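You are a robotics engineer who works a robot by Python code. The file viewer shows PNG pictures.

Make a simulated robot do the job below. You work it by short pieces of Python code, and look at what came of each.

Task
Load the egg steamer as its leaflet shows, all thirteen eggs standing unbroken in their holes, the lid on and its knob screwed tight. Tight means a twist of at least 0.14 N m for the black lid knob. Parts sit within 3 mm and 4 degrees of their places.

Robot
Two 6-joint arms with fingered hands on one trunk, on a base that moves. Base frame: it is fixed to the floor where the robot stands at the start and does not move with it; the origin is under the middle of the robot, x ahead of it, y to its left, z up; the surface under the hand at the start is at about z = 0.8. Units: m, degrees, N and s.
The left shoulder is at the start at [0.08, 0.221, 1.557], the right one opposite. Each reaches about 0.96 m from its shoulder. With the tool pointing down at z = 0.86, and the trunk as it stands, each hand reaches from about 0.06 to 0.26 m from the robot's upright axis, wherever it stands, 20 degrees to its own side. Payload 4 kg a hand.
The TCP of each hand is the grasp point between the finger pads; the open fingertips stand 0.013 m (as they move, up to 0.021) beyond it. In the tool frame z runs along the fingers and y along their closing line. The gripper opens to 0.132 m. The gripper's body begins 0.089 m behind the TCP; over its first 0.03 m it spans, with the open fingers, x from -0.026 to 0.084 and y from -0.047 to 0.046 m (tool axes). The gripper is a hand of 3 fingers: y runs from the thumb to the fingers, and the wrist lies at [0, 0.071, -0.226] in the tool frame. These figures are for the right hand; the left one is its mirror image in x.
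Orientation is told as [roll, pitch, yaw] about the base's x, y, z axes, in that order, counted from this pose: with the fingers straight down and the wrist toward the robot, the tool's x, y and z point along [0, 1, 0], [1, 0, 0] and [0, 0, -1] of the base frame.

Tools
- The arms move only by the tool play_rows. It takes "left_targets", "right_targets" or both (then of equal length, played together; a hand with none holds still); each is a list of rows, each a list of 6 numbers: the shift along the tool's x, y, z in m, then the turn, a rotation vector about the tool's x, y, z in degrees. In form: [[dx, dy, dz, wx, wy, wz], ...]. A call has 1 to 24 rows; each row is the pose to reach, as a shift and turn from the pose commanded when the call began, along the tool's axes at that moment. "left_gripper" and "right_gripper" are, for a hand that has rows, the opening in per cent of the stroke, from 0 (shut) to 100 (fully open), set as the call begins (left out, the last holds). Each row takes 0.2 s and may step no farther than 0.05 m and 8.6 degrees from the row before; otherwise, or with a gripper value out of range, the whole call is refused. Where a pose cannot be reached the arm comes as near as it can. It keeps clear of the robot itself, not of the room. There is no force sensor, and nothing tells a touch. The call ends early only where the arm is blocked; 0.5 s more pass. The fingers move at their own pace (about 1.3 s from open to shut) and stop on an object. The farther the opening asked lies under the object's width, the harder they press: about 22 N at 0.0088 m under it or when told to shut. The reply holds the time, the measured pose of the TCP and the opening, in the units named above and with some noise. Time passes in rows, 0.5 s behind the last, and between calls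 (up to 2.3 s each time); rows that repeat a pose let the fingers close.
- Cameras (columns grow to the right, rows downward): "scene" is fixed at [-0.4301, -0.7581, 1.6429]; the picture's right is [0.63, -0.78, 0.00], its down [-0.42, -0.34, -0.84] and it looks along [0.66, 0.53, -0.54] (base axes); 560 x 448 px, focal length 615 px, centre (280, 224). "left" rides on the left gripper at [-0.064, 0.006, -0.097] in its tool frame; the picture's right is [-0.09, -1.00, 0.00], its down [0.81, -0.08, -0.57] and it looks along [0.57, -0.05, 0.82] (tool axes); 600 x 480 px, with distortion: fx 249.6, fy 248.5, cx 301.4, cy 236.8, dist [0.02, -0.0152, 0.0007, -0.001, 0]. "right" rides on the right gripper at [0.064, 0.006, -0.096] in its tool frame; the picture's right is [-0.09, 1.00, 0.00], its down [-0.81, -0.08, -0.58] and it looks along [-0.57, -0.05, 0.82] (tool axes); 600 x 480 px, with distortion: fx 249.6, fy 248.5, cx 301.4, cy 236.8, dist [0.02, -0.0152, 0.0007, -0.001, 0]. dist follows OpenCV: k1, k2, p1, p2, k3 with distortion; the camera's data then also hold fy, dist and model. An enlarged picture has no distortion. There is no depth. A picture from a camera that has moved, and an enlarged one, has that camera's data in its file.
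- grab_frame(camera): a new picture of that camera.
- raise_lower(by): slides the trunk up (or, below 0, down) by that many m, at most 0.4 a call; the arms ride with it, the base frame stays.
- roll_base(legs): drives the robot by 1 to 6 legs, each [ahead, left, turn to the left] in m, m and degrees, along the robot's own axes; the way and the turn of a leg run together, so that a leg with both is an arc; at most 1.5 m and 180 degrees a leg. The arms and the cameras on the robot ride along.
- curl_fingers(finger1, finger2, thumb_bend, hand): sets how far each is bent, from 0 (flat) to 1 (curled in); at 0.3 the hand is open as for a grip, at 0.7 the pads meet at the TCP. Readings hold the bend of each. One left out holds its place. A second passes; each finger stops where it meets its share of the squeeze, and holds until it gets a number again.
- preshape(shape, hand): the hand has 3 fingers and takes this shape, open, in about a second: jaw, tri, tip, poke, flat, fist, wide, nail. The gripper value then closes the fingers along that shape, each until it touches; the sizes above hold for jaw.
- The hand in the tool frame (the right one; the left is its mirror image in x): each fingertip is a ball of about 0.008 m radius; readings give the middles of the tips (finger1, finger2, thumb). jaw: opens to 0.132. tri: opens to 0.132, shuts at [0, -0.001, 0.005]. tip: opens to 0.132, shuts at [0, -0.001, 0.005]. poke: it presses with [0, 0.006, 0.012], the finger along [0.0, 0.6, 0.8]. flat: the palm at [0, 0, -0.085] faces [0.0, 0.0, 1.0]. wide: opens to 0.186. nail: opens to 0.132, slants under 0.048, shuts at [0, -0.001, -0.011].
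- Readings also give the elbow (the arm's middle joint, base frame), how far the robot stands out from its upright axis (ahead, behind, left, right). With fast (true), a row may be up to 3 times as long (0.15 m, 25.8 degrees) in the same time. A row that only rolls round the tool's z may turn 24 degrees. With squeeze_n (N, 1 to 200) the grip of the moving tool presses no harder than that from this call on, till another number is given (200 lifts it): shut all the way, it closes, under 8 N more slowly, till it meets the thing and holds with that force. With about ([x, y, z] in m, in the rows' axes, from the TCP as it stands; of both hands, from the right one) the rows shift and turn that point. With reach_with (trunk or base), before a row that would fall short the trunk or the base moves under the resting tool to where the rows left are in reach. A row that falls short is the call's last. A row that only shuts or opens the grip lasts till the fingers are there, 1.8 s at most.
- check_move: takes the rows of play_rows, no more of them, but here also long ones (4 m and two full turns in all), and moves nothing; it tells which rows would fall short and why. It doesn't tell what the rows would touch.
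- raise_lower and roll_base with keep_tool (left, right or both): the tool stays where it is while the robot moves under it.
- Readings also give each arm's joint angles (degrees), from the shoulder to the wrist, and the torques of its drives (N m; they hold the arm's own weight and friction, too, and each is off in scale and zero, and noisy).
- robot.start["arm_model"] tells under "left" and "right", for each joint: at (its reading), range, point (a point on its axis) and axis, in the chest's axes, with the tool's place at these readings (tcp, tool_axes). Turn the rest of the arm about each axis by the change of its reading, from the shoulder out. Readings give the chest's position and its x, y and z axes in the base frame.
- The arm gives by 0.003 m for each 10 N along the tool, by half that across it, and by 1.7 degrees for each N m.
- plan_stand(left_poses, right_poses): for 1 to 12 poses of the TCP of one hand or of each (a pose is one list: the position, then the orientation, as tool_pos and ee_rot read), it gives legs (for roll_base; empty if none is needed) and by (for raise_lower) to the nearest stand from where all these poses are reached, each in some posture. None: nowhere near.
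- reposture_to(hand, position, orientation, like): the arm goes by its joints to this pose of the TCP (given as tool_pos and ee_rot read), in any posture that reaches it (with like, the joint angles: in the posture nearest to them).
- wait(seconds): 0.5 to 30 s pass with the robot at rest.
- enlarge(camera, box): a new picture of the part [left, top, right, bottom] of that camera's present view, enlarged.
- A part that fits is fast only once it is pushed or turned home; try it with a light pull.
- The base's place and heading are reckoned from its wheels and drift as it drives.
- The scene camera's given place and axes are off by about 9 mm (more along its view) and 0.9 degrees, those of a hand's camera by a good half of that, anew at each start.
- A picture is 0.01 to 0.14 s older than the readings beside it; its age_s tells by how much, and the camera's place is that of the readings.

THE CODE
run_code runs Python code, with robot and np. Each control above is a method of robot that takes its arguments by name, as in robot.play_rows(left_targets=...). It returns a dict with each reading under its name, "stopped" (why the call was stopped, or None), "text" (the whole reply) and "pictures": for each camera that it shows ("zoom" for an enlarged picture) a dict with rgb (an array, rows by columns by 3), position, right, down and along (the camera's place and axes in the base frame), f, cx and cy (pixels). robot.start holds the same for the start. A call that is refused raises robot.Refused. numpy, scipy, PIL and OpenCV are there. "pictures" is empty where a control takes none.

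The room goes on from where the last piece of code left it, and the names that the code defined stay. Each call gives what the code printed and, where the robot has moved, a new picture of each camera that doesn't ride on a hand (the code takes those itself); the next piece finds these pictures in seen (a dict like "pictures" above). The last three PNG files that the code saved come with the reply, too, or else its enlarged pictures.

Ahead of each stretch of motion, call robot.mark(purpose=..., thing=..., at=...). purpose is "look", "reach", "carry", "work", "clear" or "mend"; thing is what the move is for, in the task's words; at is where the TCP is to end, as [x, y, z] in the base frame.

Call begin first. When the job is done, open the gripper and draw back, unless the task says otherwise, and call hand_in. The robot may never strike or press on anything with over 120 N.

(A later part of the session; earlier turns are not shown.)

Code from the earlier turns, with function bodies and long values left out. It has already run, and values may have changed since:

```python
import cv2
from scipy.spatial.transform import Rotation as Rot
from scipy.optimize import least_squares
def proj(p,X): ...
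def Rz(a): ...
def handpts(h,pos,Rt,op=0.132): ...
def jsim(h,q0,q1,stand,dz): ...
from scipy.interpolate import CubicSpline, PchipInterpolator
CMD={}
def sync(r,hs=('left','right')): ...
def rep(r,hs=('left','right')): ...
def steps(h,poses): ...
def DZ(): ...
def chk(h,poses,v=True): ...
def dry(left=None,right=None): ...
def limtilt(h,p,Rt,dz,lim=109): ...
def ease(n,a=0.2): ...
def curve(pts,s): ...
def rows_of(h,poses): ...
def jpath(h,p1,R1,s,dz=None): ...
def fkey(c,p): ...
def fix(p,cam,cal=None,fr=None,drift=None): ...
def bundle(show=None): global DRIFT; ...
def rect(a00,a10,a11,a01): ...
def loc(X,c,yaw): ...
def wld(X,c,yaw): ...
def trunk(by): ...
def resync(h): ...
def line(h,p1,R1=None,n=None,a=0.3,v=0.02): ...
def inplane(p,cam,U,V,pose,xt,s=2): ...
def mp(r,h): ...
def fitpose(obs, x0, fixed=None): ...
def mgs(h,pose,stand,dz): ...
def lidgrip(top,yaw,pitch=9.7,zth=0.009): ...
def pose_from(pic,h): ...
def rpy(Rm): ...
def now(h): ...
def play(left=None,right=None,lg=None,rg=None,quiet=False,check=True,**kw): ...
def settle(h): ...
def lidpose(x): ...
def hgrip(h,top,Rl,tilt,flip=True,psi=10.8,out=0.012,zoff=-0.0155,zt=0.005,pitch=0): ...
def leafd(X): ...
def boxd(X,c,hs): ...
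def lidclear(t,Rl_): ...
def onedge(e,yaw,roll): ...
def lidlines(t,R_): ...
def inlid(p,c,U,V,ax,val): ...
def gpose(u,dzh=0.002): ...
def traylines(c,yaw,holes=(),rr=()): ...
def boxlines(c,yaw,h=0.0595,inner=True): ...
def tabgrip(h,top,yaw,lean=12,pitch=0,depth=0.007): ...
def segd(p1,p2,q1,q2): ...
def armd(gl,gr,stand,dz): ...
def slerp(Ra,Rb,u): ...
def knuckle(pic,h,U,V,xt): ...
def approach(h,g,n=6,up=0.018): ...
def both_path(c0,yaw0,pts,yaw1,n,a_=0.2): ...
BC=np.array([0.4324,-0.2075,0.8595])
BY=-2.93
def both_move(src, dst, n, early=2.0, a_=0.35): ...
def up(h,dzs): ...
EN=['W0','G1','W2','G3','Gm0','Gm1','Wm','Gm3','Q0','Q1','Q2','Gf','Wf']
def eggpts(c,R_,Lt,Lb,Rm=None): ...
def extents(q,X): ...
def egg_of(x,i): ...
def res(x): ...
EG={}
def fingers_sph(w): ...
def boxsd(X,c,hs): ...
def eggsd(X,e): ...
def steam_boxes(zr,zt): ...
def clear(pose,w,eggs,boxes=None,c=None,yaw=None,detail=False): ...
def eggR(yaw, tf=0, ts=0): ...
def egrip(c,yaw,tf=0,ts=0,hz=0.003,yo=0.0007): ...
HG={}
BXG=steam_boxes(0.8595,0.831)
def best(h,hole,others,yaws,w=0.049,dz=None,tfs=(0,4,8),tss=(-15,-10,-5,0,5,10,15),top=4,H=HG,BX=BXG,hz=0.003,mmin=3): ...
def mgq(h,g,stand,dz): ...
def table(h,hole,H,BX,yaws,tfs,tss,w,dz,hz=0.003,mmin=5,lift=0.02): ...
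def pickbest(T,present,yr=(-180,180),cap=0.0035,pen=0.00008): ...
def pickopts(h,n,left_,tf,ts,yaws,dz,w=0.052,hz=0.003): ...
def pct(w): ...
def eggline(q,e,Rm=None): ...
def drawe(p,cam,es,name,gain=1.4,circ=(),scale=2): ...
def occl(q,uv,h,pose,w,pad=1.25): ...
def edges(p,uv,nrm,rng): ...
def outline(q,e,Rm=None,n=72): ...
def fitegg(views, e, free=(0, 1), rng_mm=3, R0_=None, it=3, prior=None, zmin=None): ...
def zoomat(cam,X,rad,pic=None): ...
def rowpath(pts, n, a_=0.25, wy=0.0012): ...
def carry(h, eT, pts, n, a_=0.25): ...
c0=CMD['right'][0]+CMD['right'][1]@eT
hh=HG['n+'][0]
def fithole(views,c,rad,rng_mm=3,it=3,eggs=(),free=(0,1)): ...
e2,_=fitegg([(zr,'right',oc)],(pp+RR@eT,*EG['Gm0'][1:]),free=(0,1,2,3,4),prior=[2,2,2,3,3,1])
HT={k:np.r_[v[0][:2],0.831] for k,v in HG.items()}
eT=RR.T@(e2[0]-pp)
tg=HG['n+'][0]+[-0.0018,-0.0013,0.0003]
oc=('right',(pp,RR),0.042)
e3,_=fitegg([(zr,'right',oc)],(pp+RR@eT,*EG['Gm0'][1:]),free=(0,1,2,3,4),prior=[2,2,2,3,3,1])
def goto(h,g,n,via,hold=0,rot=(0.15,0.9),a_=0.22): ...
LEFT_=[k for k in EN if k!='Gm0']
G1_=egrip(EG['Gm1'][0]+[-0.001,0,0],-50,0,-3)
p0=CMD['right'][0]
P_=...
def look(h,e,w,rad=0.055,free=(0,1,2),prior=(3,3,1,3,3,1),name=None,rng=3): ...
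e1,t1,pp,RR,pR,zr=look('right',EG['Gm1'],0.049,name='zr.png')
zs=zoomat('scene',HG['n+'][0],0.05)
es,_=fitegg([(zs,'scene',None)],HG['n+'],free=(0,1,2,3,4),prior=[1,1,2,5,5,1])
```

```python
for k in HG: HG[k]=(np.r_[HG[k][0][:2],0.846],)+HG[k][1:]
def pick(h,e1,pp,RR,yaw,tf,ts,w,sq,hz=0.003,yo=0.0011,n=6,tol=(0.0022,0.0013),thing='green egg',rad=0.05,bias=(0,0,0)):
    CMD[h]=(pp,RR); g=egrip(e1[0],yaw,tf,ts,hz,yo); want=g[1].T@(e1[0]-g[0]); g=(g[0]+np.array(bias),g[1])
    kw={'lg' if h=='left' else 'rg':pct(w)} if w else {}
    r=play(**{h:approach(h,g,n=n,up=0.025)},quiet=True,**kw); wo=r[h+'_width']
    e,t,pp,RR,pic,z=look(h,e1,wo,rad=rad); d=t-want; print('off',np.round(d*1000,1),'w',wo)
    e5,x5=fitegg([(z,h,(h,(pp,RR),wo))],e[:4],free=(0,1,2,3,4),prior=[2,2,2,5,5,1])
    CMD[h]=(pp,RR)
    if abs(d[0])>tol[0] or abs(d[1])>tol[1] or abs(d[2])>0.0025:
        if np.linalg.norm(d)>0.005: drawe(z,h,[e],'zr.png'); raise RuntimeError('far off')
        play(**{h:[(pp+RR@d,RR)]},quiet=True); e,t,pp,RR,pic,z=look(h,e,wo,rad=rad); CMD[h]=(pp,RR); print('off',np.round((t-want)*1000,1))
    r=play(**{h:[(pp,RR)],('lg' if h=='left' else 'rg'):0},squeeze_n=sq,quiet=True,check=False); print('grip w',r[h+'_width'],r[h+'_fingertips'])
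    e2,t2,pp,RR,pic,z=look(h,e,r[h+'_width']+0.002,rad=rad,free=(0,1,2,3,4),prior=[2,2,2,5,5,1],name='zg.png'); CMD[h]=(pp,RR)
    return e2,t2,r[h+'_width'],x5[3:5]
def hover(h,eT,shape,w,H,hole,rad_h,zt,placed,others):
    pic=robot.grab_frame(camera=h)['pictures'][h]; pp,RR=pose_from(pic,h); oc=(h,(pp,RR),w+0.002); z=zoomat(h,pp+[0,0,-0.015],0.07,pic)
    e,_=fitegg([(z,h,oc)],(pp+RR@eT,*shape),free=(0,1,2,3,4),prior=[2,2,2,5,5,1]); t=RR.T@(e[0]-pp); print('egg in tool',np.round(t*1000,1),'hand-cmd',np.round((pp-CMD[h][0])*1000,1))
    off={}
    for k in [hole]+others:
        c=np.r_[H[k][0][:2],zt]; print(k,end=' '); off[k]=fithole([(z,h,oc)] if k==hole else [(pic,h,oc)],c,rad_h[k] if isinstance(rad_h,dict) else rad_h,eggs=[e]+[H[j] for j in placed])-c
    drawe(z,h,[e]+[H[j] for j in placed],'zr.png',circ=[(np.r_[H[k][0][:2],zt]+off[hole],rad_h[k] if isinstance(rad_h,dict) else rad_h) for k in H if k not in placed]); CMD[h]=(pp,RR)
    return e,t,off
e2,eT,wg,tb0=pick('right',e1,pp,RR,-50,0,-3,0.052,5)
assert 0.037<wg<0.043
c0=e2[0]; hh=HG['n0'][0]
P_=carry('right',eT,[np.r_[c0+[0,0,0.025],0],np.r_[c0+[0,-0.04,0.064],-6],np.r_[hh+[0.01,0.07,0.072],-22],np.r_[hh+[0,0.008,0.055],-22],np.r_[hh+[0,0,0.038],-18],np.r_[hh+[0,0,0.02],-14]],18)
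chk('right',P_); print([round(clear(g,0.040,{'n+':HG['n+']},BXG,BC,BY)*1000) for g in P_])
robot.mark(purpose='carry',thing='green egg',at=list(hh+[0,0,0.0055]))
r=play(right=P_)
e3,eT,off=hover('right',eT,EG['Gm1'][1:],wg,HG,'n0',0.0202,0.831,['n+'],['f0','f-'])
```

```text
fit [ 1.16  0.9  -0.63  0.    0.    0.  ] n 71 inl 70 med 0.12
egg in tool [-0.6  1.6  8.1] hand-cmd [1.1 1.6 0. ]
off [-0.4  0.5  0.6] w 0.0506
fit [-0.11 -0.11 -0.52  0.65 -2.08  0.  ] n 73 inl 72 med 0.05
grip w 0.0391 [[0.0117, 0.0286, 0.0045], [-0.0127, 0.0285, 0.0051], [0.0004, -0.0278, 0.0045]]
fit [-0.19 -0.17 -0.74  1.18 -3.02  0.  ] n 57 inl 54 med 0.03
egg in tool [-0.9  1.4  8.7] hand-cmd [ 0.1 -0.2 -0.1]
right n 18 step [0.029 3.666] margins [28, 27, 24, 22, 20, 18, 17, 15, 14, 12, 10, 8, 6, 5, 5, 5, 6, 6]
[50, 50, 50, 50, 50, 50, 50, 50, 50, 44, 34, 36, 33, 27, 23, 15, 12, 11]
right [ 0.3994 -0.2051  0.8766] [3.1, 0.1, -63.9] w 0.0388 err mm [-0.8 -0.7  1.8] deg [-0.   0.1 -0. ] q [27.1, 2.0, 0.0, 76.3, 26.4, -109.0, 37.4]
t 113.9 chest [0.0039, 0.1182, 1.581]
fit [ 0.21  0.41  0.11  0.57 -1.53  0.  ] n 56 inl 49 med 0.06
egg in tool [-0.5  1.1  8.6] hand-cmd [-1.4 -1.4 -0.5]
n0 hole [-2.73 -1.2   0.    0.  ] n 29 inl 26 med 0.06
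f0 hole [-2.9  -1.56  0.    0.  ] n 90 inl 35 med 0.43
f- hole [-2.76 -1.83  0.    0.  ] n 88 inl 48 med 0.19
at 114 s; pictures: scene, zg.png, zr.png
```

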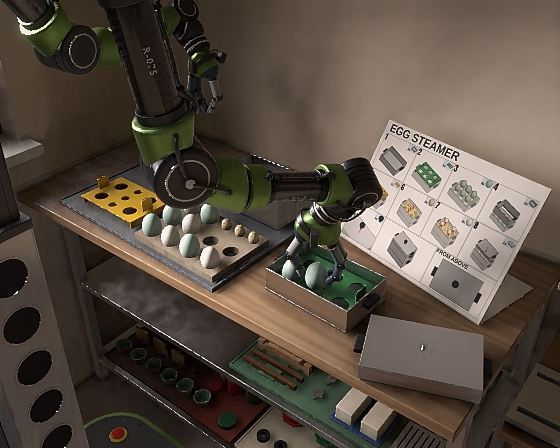

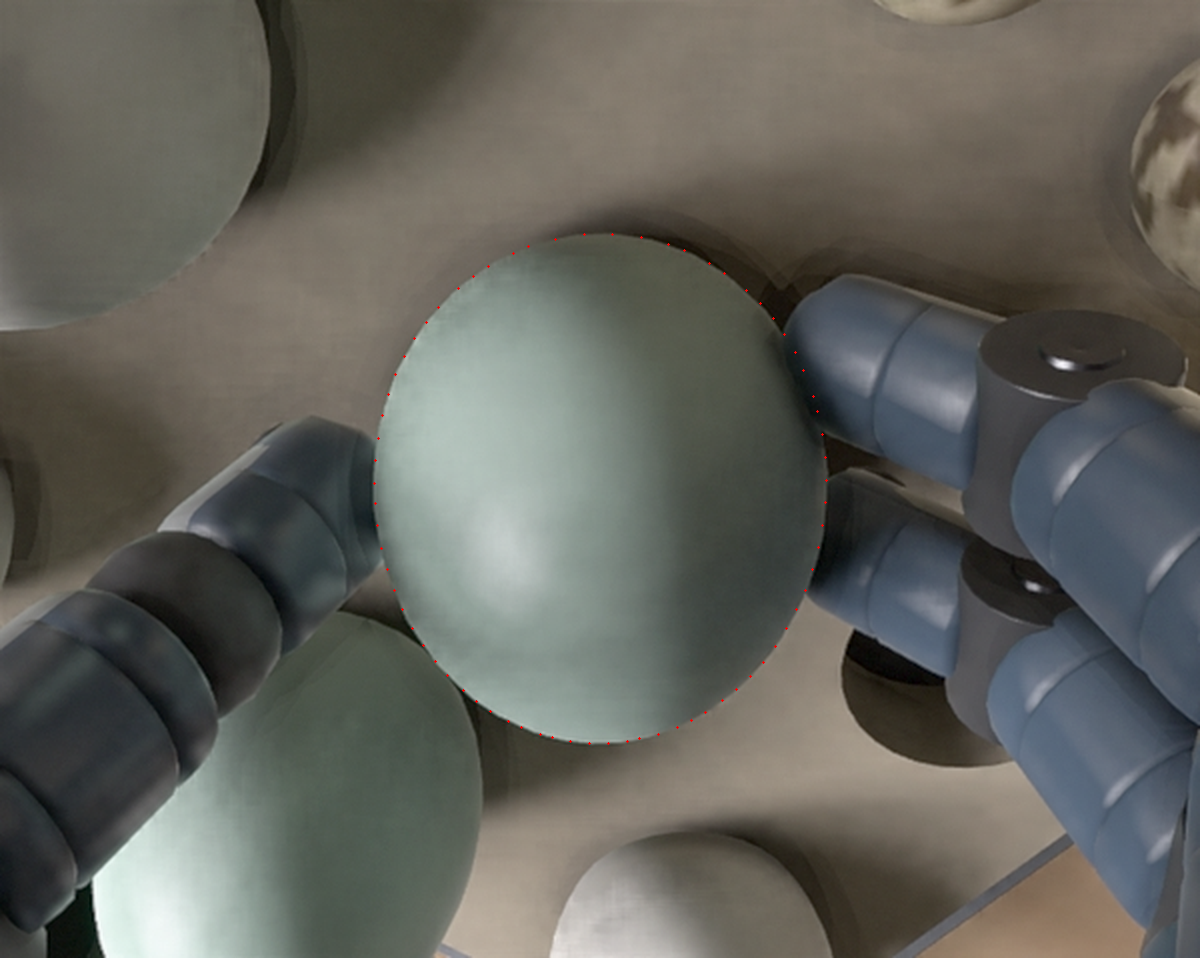

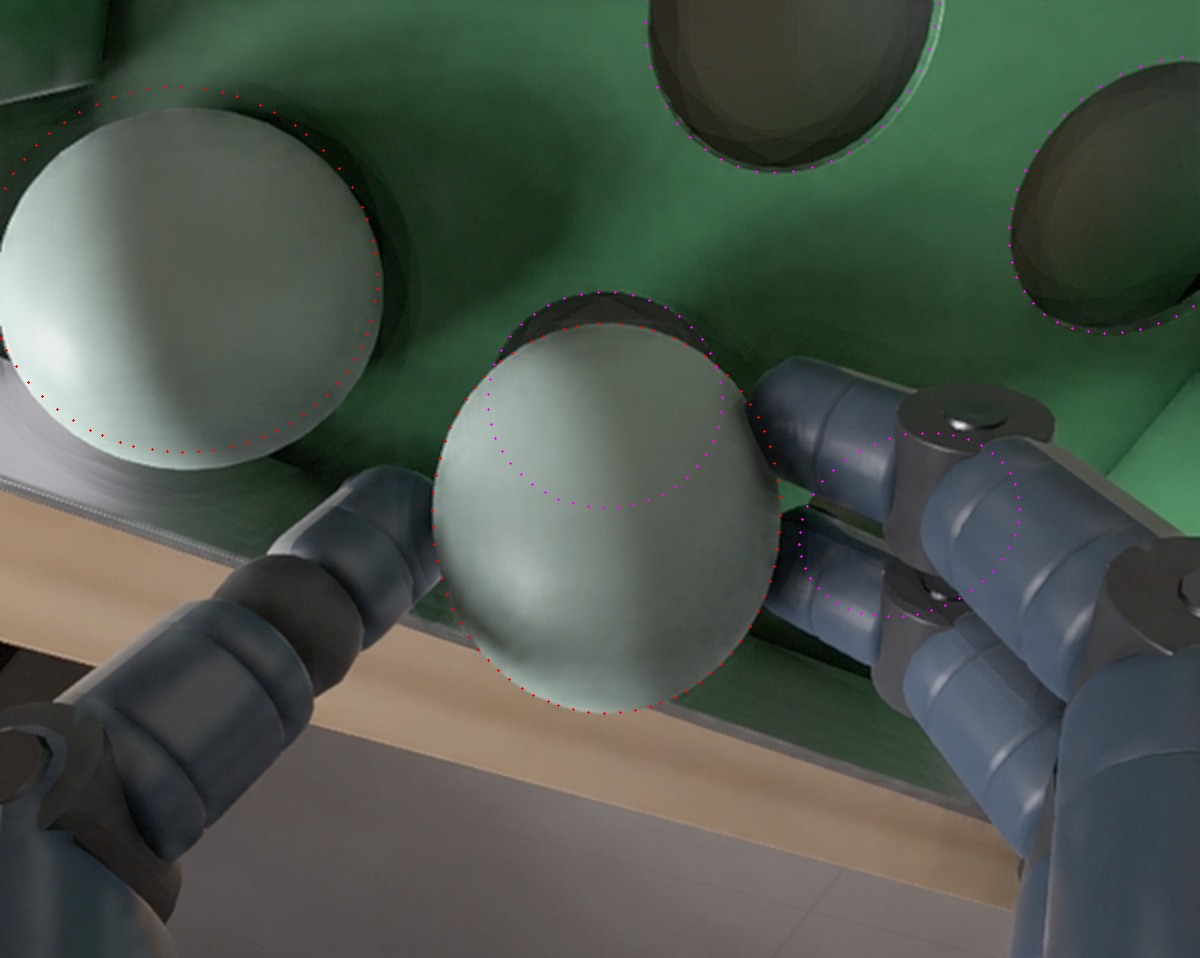

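```python
def lower(h,eT,tg,dyaw,shape,w,H,hole,placed,n=5,nb=()):
    P_=carry(h,eT,[np.r_[tg+[0,0,0.010],dyaw*0.7],np.r_[tg,dyaw]],n,0.4); r=play(**{h:P_},quiet=True)
    pic=robot.grab_frame(camera=h)['pictures'][h]; pp,RR=pose_from(pic,h); oc=(h,(pp,RR),w+0.002); z=zoomat(h,pp+[0,0,-0.01],0.07,pic)
    e,_=fitegg([(z,h,oc)],(pp+RR@eT,*shape),free=(0,1,2,3,4),prior=[2,2,2,5,5,1]); t=RR.T@(e[0]-pp)
    print('egg in tool',np.round(t*1000,1),'slip',np.round((t-eT)*1000,1),'vs target',np.round((e[0]-tg)*1000,1),'reading-cmd',np.round((np.array(r[h+'_tool_pos'])-CMD[h][0])*1000,1),'w',r[h+'_width'])
    drawe(z,h,[e],'zl.png'); return e,t,pic
tg=HG['n0'][0]+off['n0']+[0,0,-0.0003]
e4,t4,pR=lower('right',eT,tg,2,EG['Gm1'][1:],wg,HG,'n0',['n+'])
zs=zoomat('scene',HG['n0'][0],0.05); es,_=fitegg([(zs,'scene',('right',CMD['right'],0.042))],HG['n0'],free=(0,1,2,3,4),prior=[1,1,2,5,5,1]); drawe(zs,'scene',[es],'zs.png')
LEFT_=[k for k in LEFT_ if k!='Gm1']
pickopts('right','G3',LEFT_,3,4,(-145,-140,-135,-130,-125),0.025)
```

```text
fit [ 0.02 -0.09 -0.01  0.41 -1.65  0.  ] n 56 inl 55 med 0.04
egg in tool [-0.5  1.2  8.7] slip [-0.   0.1  0. ] vs target [1.9 1.  1.1] reading-cmd [1.8 2.1 0.9] w 0.0388
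fit [-0.74  0.21 -0.23 -3.61  4.55  0.  ] n 44 inl 38 med 0.06
G3  [-145 c9 m17 j2 -1] [-140 c8 m8 j2 -1] [-135 c4 m-0 j2 -1] [-130 c1 m-7 j2 -1] [-125 c-1 m2 j2 -1]
at 115 s; pictures: scene, zl.png, zs.png
```

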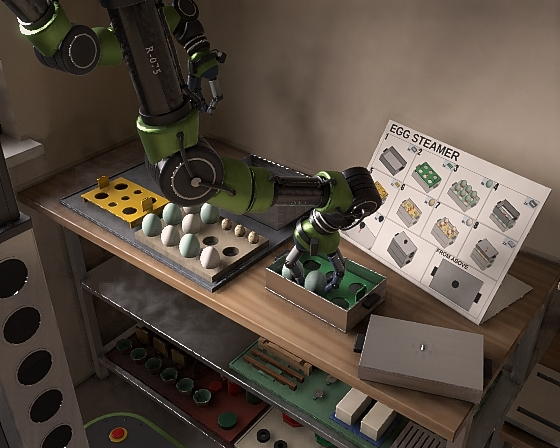

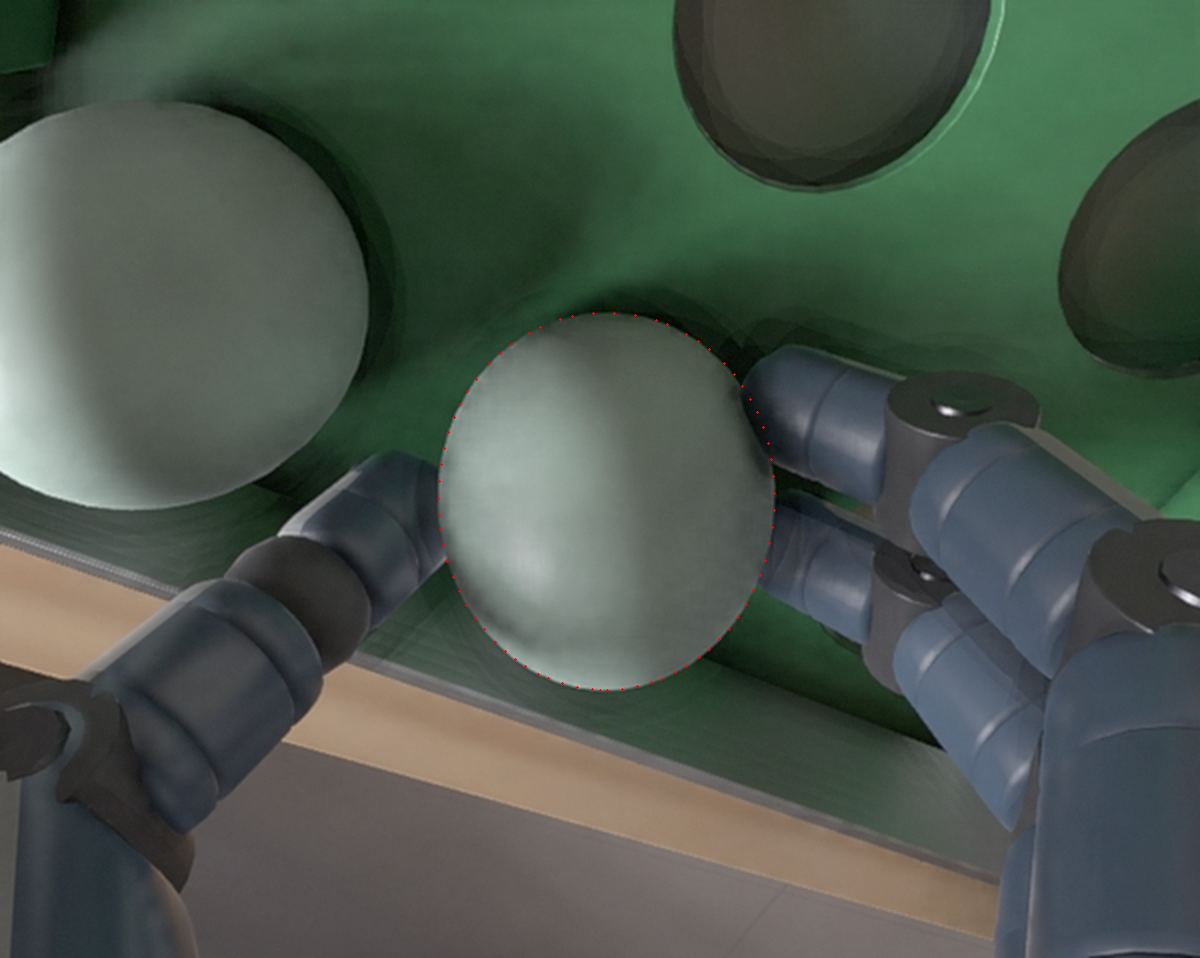

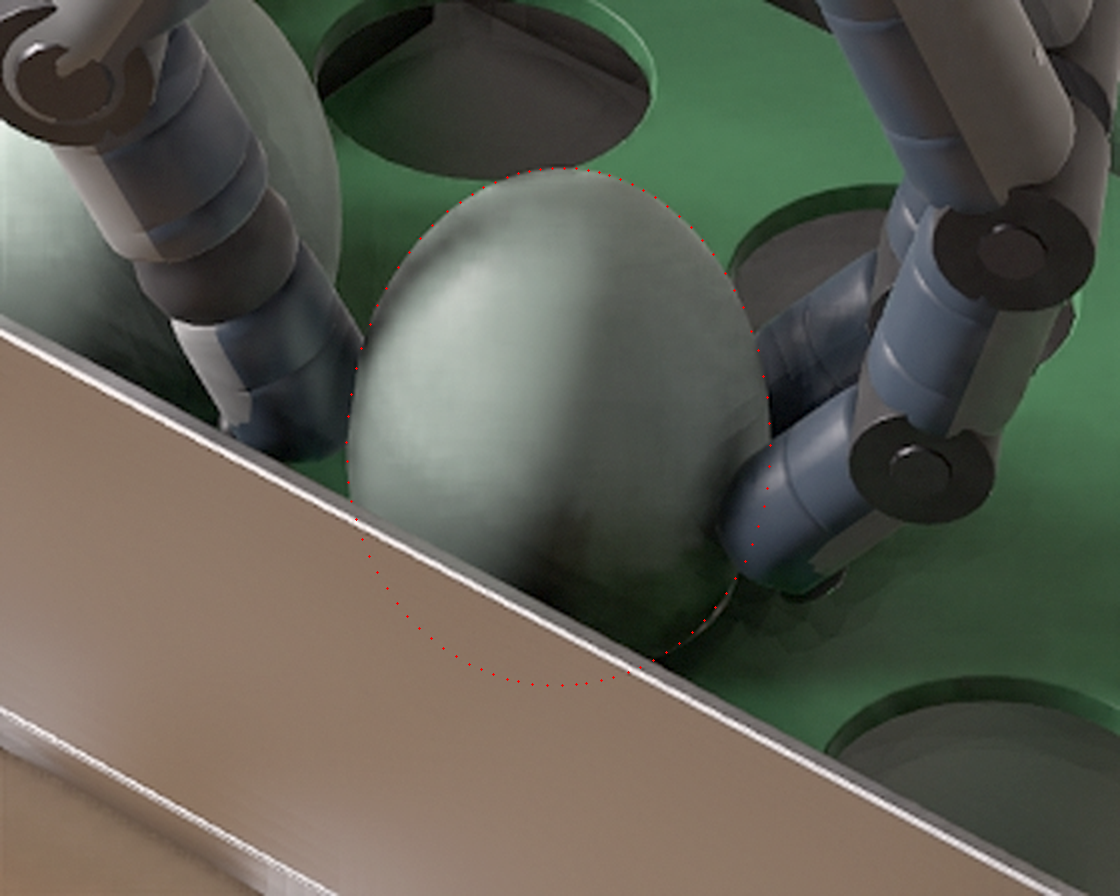

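```python
def pathclear(P_,w,eggs,boxes=None): return [round(clear(g,w,eggs,boxes,BC,BY)*1000) for g in P_]
pickopts('right','Gm3',LEFT_,3,4,(-55,-51,-47,-43),0.025); pickopts('right','G3',[k for k in LEFT_ if k!='Gm3'],0,0,(-60,-55,-51,-47,-43),0.025)
G1_=egrip(EG['Gm3'][0]+[-0.001,-0.0005,0],-48,3,4); p0,R0_=CMD['right']
P_=goto('right',(G1_[0]+[0,0,0.042],G1_[1]),19,[p0+[0,0,0.025],p0+[0.005,0.03,0.06],G1_[0]+[0,-0.03,0.066]],hold=1,rot=(0.35,0.95))
# turn a little away from the wrist's limit while rising
P_=[(p,Rz(-8*np.sin(np.pi*np.clip((i-2)/10,0,1)))@Rm) for i,(p,Rm) in enumerate(P_)]
chk('right',P_); print(pathclear(P_,0.048,{'n+':HG['n+'],'n0':HG['n0'],**{k:EG[k] for k in LEFT_}},BXG))
robot.mark(purpose='reach',thing='green egg',at=list(G1_[0]))
r=play(right=P_,rg=pct(0.0497))
e1,t1,pp,RR,pR,zr=look('right',EG['Gm3'],0.049,name='zr.png')
zs=zoomat('scene',HG['n0'][0],0.07); ES=[fitegg([(zs,'scene',None)],HG[k],free=(0,1,2,3,4),prior=[1,1,2,5,5,1])[0] for k in ('n+','n0')]; drawe(zs,'scene',ES,'zs.png')
```

```text
Gm3  [-55 c3 m28 j2 23] [-51 c5 m25 j2 24] [-47 c4 m23 j2 26] [-43 c1 m21 j2 28]
G3  [-60 c1 m35 j2 8] [-55 c3 m32 j2 9] [-51 c5 m30 j2 10] [-47 c7 m27 j2 11] [-43 c10 m25 j2 12]
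right n 20 step [0.033 5.005] margins [9, 8, 6, 4, 3, 5, 9, 12, 15, 17, 17, 17, 17, 18, 19, 21, 23, 26, 28, 29]
[1, 1, 4, 12, 19, 25, 23, 27, 43, 50, 50, 50, 46, 42, 37, 34, 33, 24, 19, 16]
right [0.4085 0.2331 0.8936] [-4.2, 2.6, -48.0] w 0.0483 err mm [0.8 2.3 1.8] deg [-0.4 -0.1  0. ] q [-36.1, 19.9, 0.0, 54.9, 41.9, -85.8, 78.0]
t 120.7 chest [0.0047, 0.1199, 1.5812]
fit [0.56 0.29 1.24 0.   0.   0.  ] n 78 inl 76 med 0.10
egg in tool [ 2.6  3.6 50.1] hand-cmd [1.6 1.8 2. ]
fit [-0.34 -0.31  0.07 -2.23  2.04  0.  ] n 62 inl 57 med 0.09
fit [-0.66  0.03 -0.46 -0.43 -0.63  0.  ] n 63 inl 57 med 0.08
at 121 s; pictures: scene, zr.png, zs.png
```

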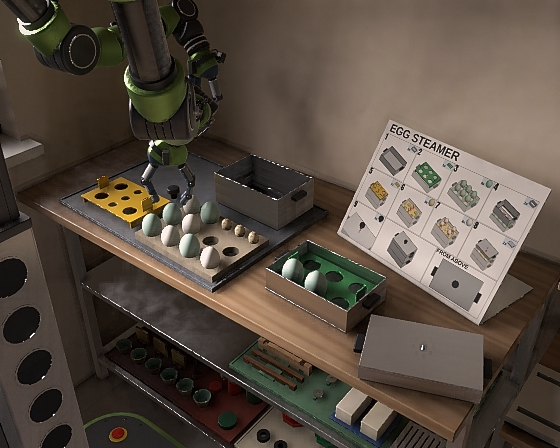

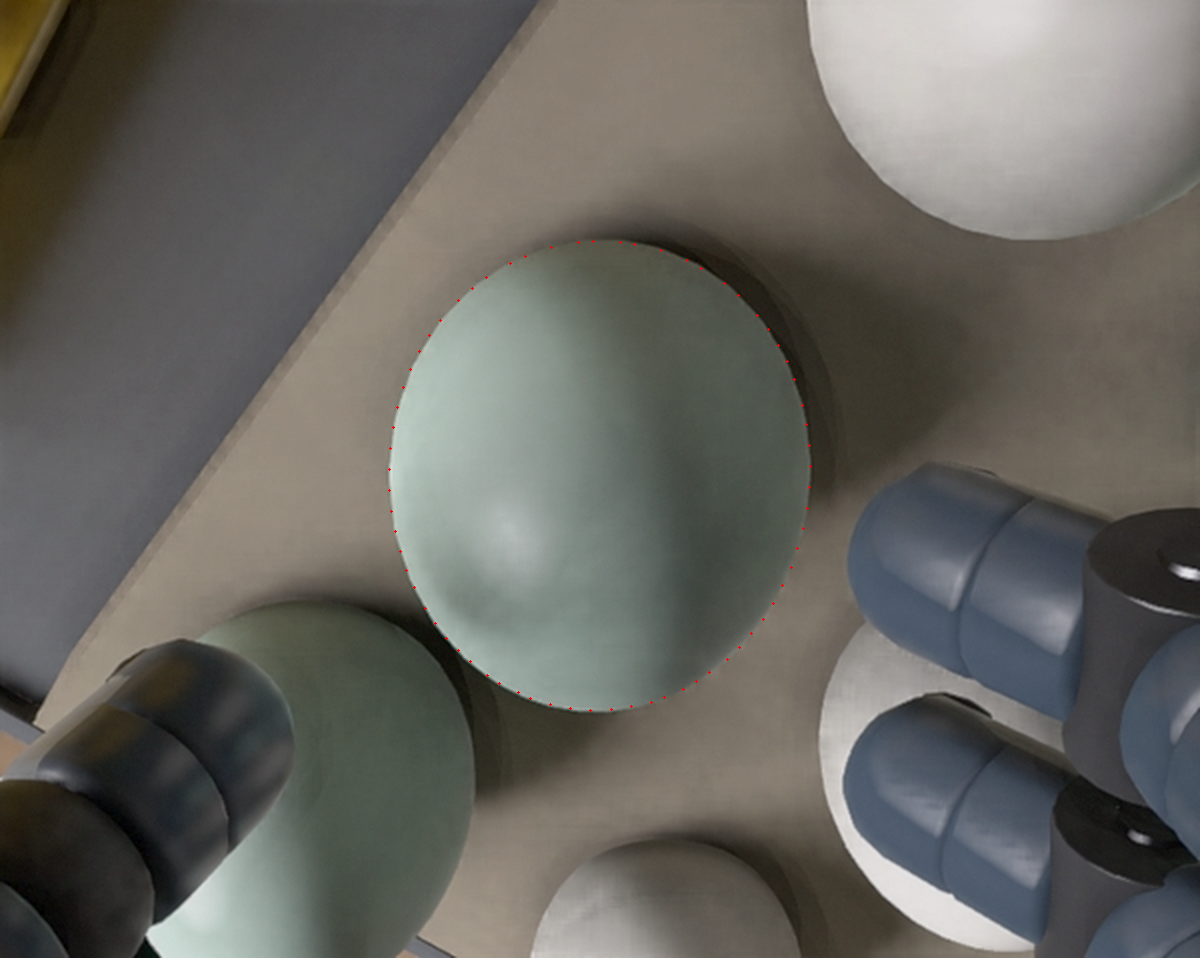

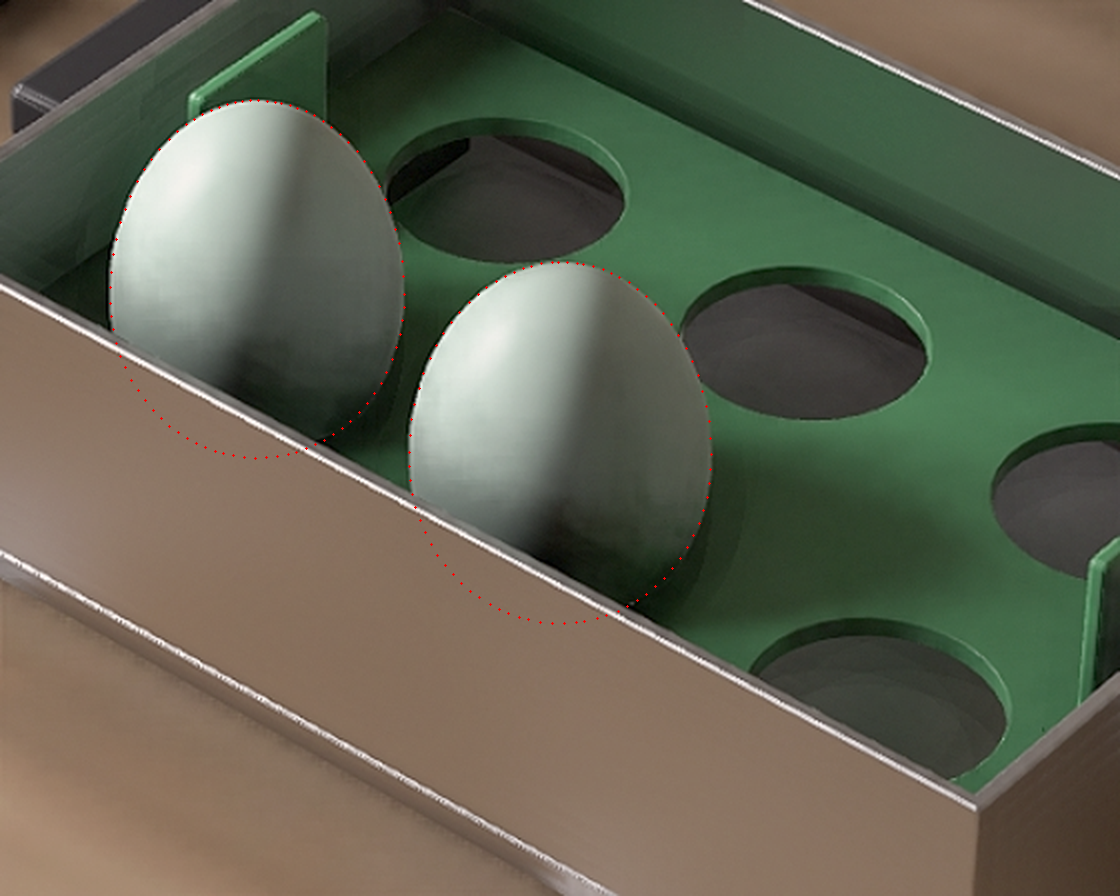

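```python
def eggclear(P_,eT,shape,eggs,boxes=None):
    out=[]; X0=eggpts([0,0,0],*shape)[::37]
    for p,Rm in P_:
        X=X0+p+Rm@eT; d=min([eggsd(X,e[:4]).min() for e in eggs.values()]+[0.05])
        if boxes:
            Xl=(X-np.r_[BC[:2],0])@Rz(BY); d=min([d]+[boxsd(Xl,bc,hs).min() for k,(bc,hs) in boxes.items() if k!='tray'])
        out.append(round(d*1000))
    return out
e2,eT,wg,tb0=pick('right',e1,pp,RR,-49,3,4,0.052,5)
assert 0.037<wg<0.043
LEFT_=[k for k in LEFT_ if k!='Gm3']; PL=['n+','n0']
c0=e2[0]; hh=HG['f+'][0]; env={**{k:HG[k] for k in PL},**{k:EG[k] for k in LEFT_}}
P_=carry('right',eT,[np.r_[c0+[0,0,0.03],0],np.r_[c0+[0.003,-0.03,0.07],-4],np.r_[hh+[-0.02,0.14,0.072],-45],np.r_[hh+[0,0.015,0.06],-78],np.r_[hh+[0,0,0.04],-81],np.r_[hh+[0,0,0.02],-81]],21)
m=chk('right',P_); c1=pathclear(P_,0.040,env,BXG); c2=eggclear(P_,eT,EG['Gm3'][1:],env,BXG); print(c1,c2); assert m>3 and min(c1)>3 and min(c2)>5
robot.mark(purpose='carry',thing='green egg',at=list(hh+[0,0,0.0055]))
r=play(right=P_)
e3,eT,off=hover('right',eT,EG['Gm3'][1:],wg,HG,'f+',0.0202,0.831,PL,['f0','f-'])
```

```text
fit [-0.32  0.87 -0.56  0.    0.    0.  ] n 70 inl 68 med 0.13
egg in tool [2.  0.7 6.2] hand-cmd [-1.5 -0.7 -1.8]
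off [ 1.8 -0.5 -1.3] w 0.0502
fit [-0.36 -0.29 -0.91  1.24 -3.6   0.  ] n 71 inl 70 med 0.07
grip w 0.0397 [[0.012, 0.0296, 0.0054], [-0.0118, 0.0284, 0.0045], [-0.0004, -0.028, 0.0041]]
fit [-0.13 -1.17 -0.95  1.79 -3.18  0.  ] n 56 inl 54 med 0.06
egg in tool [0.8 1.1 7.1] hand-cmd [ 0.7 -0.1 -0.1]
right n 21 step [0.03  7.921] margins [37, 35, 33, 29, 26, 24, 24, 25, 25, 26, 27, 28, 29, 32, 34, 37, 40, 42, 44, 45, 46]
[7, 10, 15, 25, 34, 38, 42, 43, 50, 50, 50, 50, 50, 50, 45, 40, 33, 25, 17, 13, 12] [18, 18, 21, 28, 28, 19, 20, 35, 48, 45, 45, 42, 50, 50, 34, 25, 21, 17, 10, 8, 8]
right [ 0.4661 -0.1473  0.8718] [-4.2, 3.1, -130.2] w 0.0396 err mm [-1.7 -0.8 -1.4] deg [ 0.1  0.  -0.2] q [19.0, 0.0, 0.0, 77.2, 44.7, -69.4, 99.1]
t 130.0 chest [0.0043, 0.1178, 1.5825]
fit [ 0.24 -0.31  0.26 -1.67 -1.36  0.  ] n 55 inl 48 med 0.11
egg in tool [1.1 1.1 6.8] hand-cmd [-1.8  0.1 -1. ]
f+ hole [-2.34 -0.26  0.    0.  ] n 40 inl 39 med 0.09
f0 hole [-3.03 -0.51  0.    0.  ] n 90 inl 55 med 0.26
f- hole [-2.   -1.03  0.    0.  ] n 34 inl 16 med 0.24
at 130 s; pictures: scene, zg.png, zr.png
```

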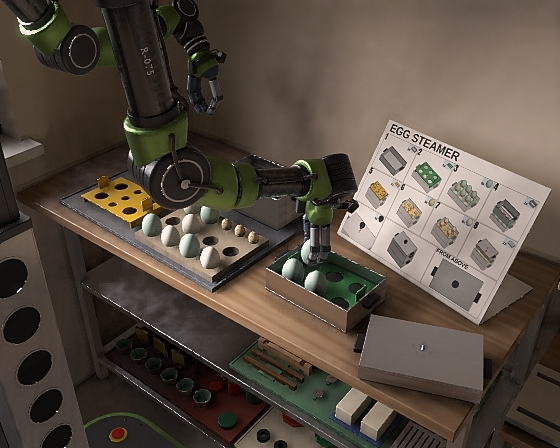

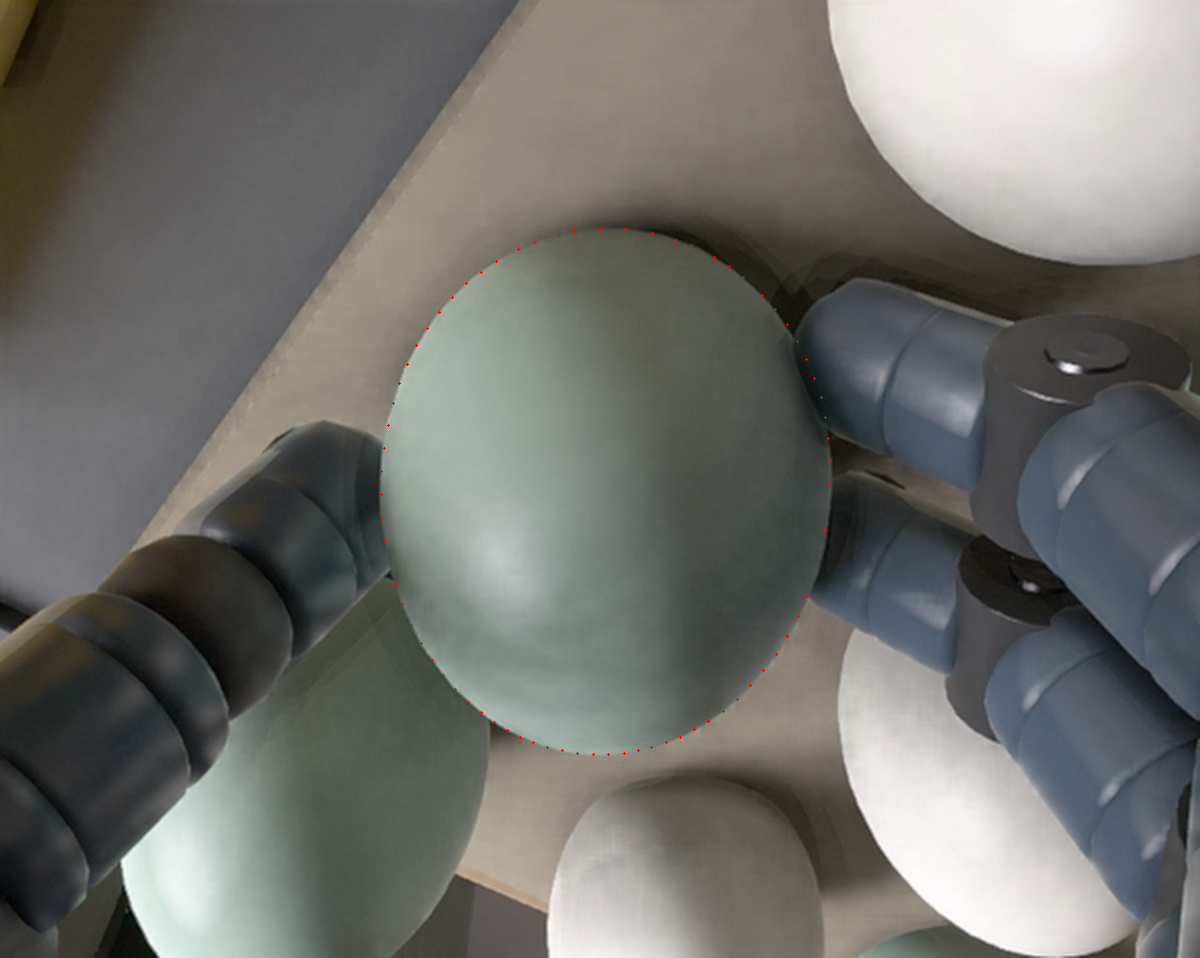

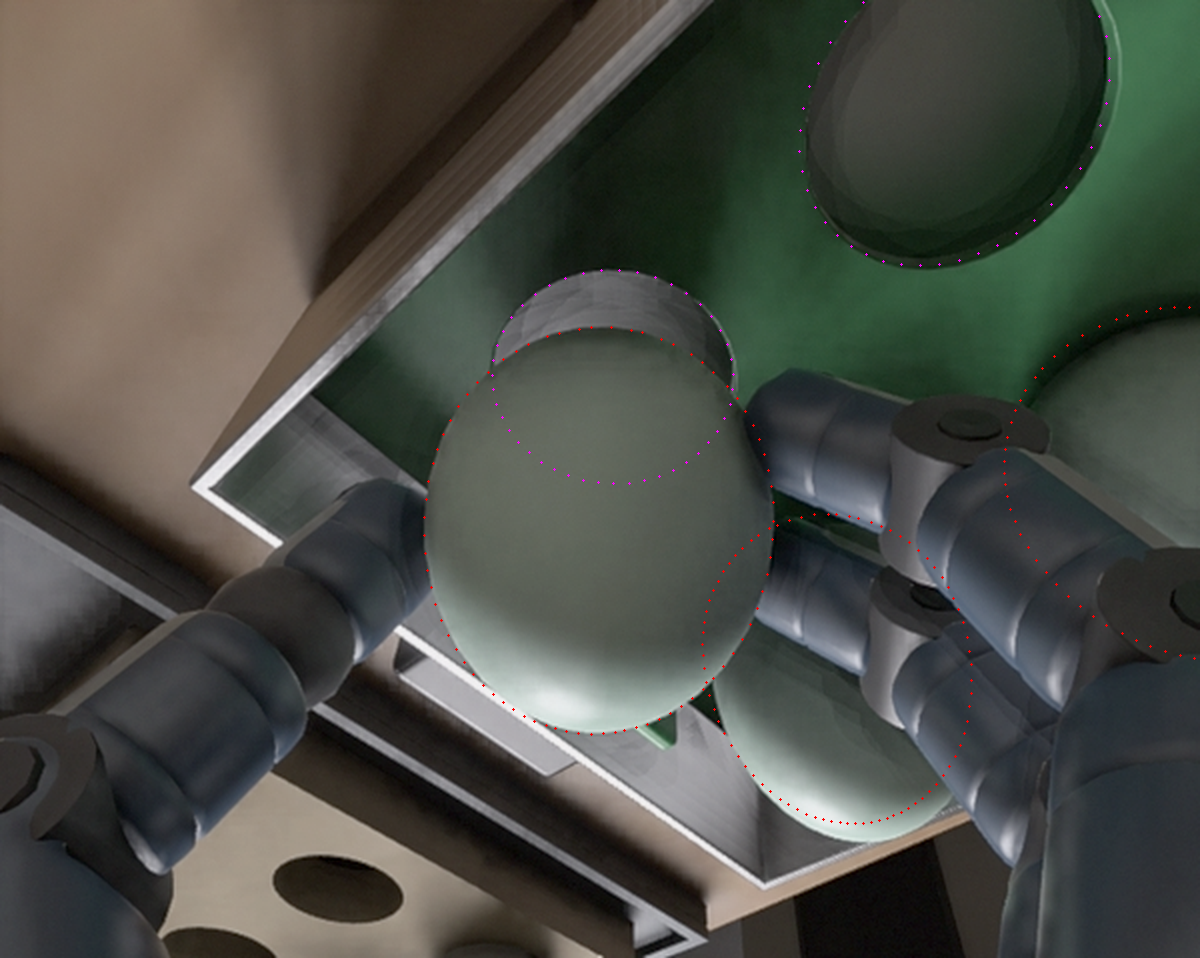

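```python
tg=HG['f+'][0]+off['f+']+[0,0,-0.0005]
e4,t4,pR=lower('right',eT,tg,0,EG['Gm3'][1:],wg,HG,'f+',PL)
print('f0',end=' '); o2=fithole([(pR,'right',('right',pose_from(pR,'right'),0.042))],HT['f0'],0.0202,eggs=[e4]+[HG[k] for k in PL])-HT['f0']
rel=e4[0]-HG['f+'][0]-(o2-off['f0']+off['f+']); print('egg vs hole',np.round(rel*1000,1))
assert np.linalg.norm(rel[:2])<0.002 and rel[2]<0.002
PL.append('f+'); env={**{k:HG[k] for k in PL},**{k:EG[k] for k in LEFT_}}
G1_=egrip(EG['G3'][0]+[-0.001,-0.001,0],-45,0,0); p0,R0_=CMD['right']
P_=goto('right',(G1_[0]+[0,0,0.042],G1_[1]),22,[p0+[0,0,0.027],p0+[-0.005,0.03,0.06],G1_[0]+[0.008,-0.03,0.066]],hold=1,rot=(0.1,0.97))
m=chk('right',P_); c1=pathclear(P_,0.048,env,BXG); print(c1); assert m>3
robot.mark(purpose='reach',thing='green egg',at=list(G1_[0]))
r=play(right=P_,rg=pct(0.0497))
e1,t1,pp,RR,pR,zr=look('right',EG['G3'],0.049,name='zr.png')
def scenecheck(H,ks,c=None,rad=0.09):
    zs=zoomat('scene',np.mean([H[k][0] for k in ks],0) if c is None else c,rad); ES=[]
    for k in ks: print(k,end=' '); ES.append(fitegg([(zs,'scene',None)],H[k],free=(0,1,2,3,4),prior=[1,1,2,5,5,1],rng_mm=2)[0])
    drawe(zs,'scene',ES,'zs.png')
scenecheck(HG,PL)
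```

```text
fit [ 0.18  0.22 -0.06 -1.4  -0.29  0.  ] n 57 inl 55 med 0.07
egg in tool [1.1 0.9 6.9] slip [-0.  -0.3  0.1] vs target [1.2 0.2 2.1] reading-cmd [ 2.  -0.3  1.1] w 0.0379
f0 hole [-2.15  0.26  0.    0.  ] n 89 inl 53 med 0.25
egg vs hole [ 0.3 -0.6  1.6]
right n 23 step [0.026 8.553] margins [48, 48, 47, 45, 43, 43, 43, 43, 41, 40, 37, 35, 32, 30, 28, 26, 25, 25, 26, 28, 30, 31, 31]
[0, 1, 2, 7, 12, 20, 26, 37, 44, 50, 50, 50, 50, 46, 44, 37, 34, 34, 30, 25, 20, 18, 18]
right [0.3435 0.2316 0.8909] [0.1, -0.1, -44.4] w 0.0475 err mm [ 0.1 -1.  -0.8] deg [ 0.  -0.1  0.6] q [-42.5, 8.0, 0.0, 72.0, 40.0, -84.1, 81.1]
t 138.0 chest [0.0044, 0.1193, 1.5829]
fit [-0.18  0.96  0.61  0.    0.    0.  ] n 78 inl 77 med 0.08
egg in tool [ 2.1 -0.3 49.1] hand-cmd [-0.1 -0.2  0.2]
n+ fit [-1.04  0.34  0.5  -2.83  2.82  0.  ] n 63 inl 57 med 0.09
n0 fit [-1.17  0.53  0.26 -0.73 -0.62  0.  ] n 62 inl 56 med 0.07
f+ fit [-0.47  0.56  0.38  1.15  0.96  0.  ] n 78 inl 61 med 0.13
at 138 s; pictures: scene, zl.png, zr.png, zs.png
```

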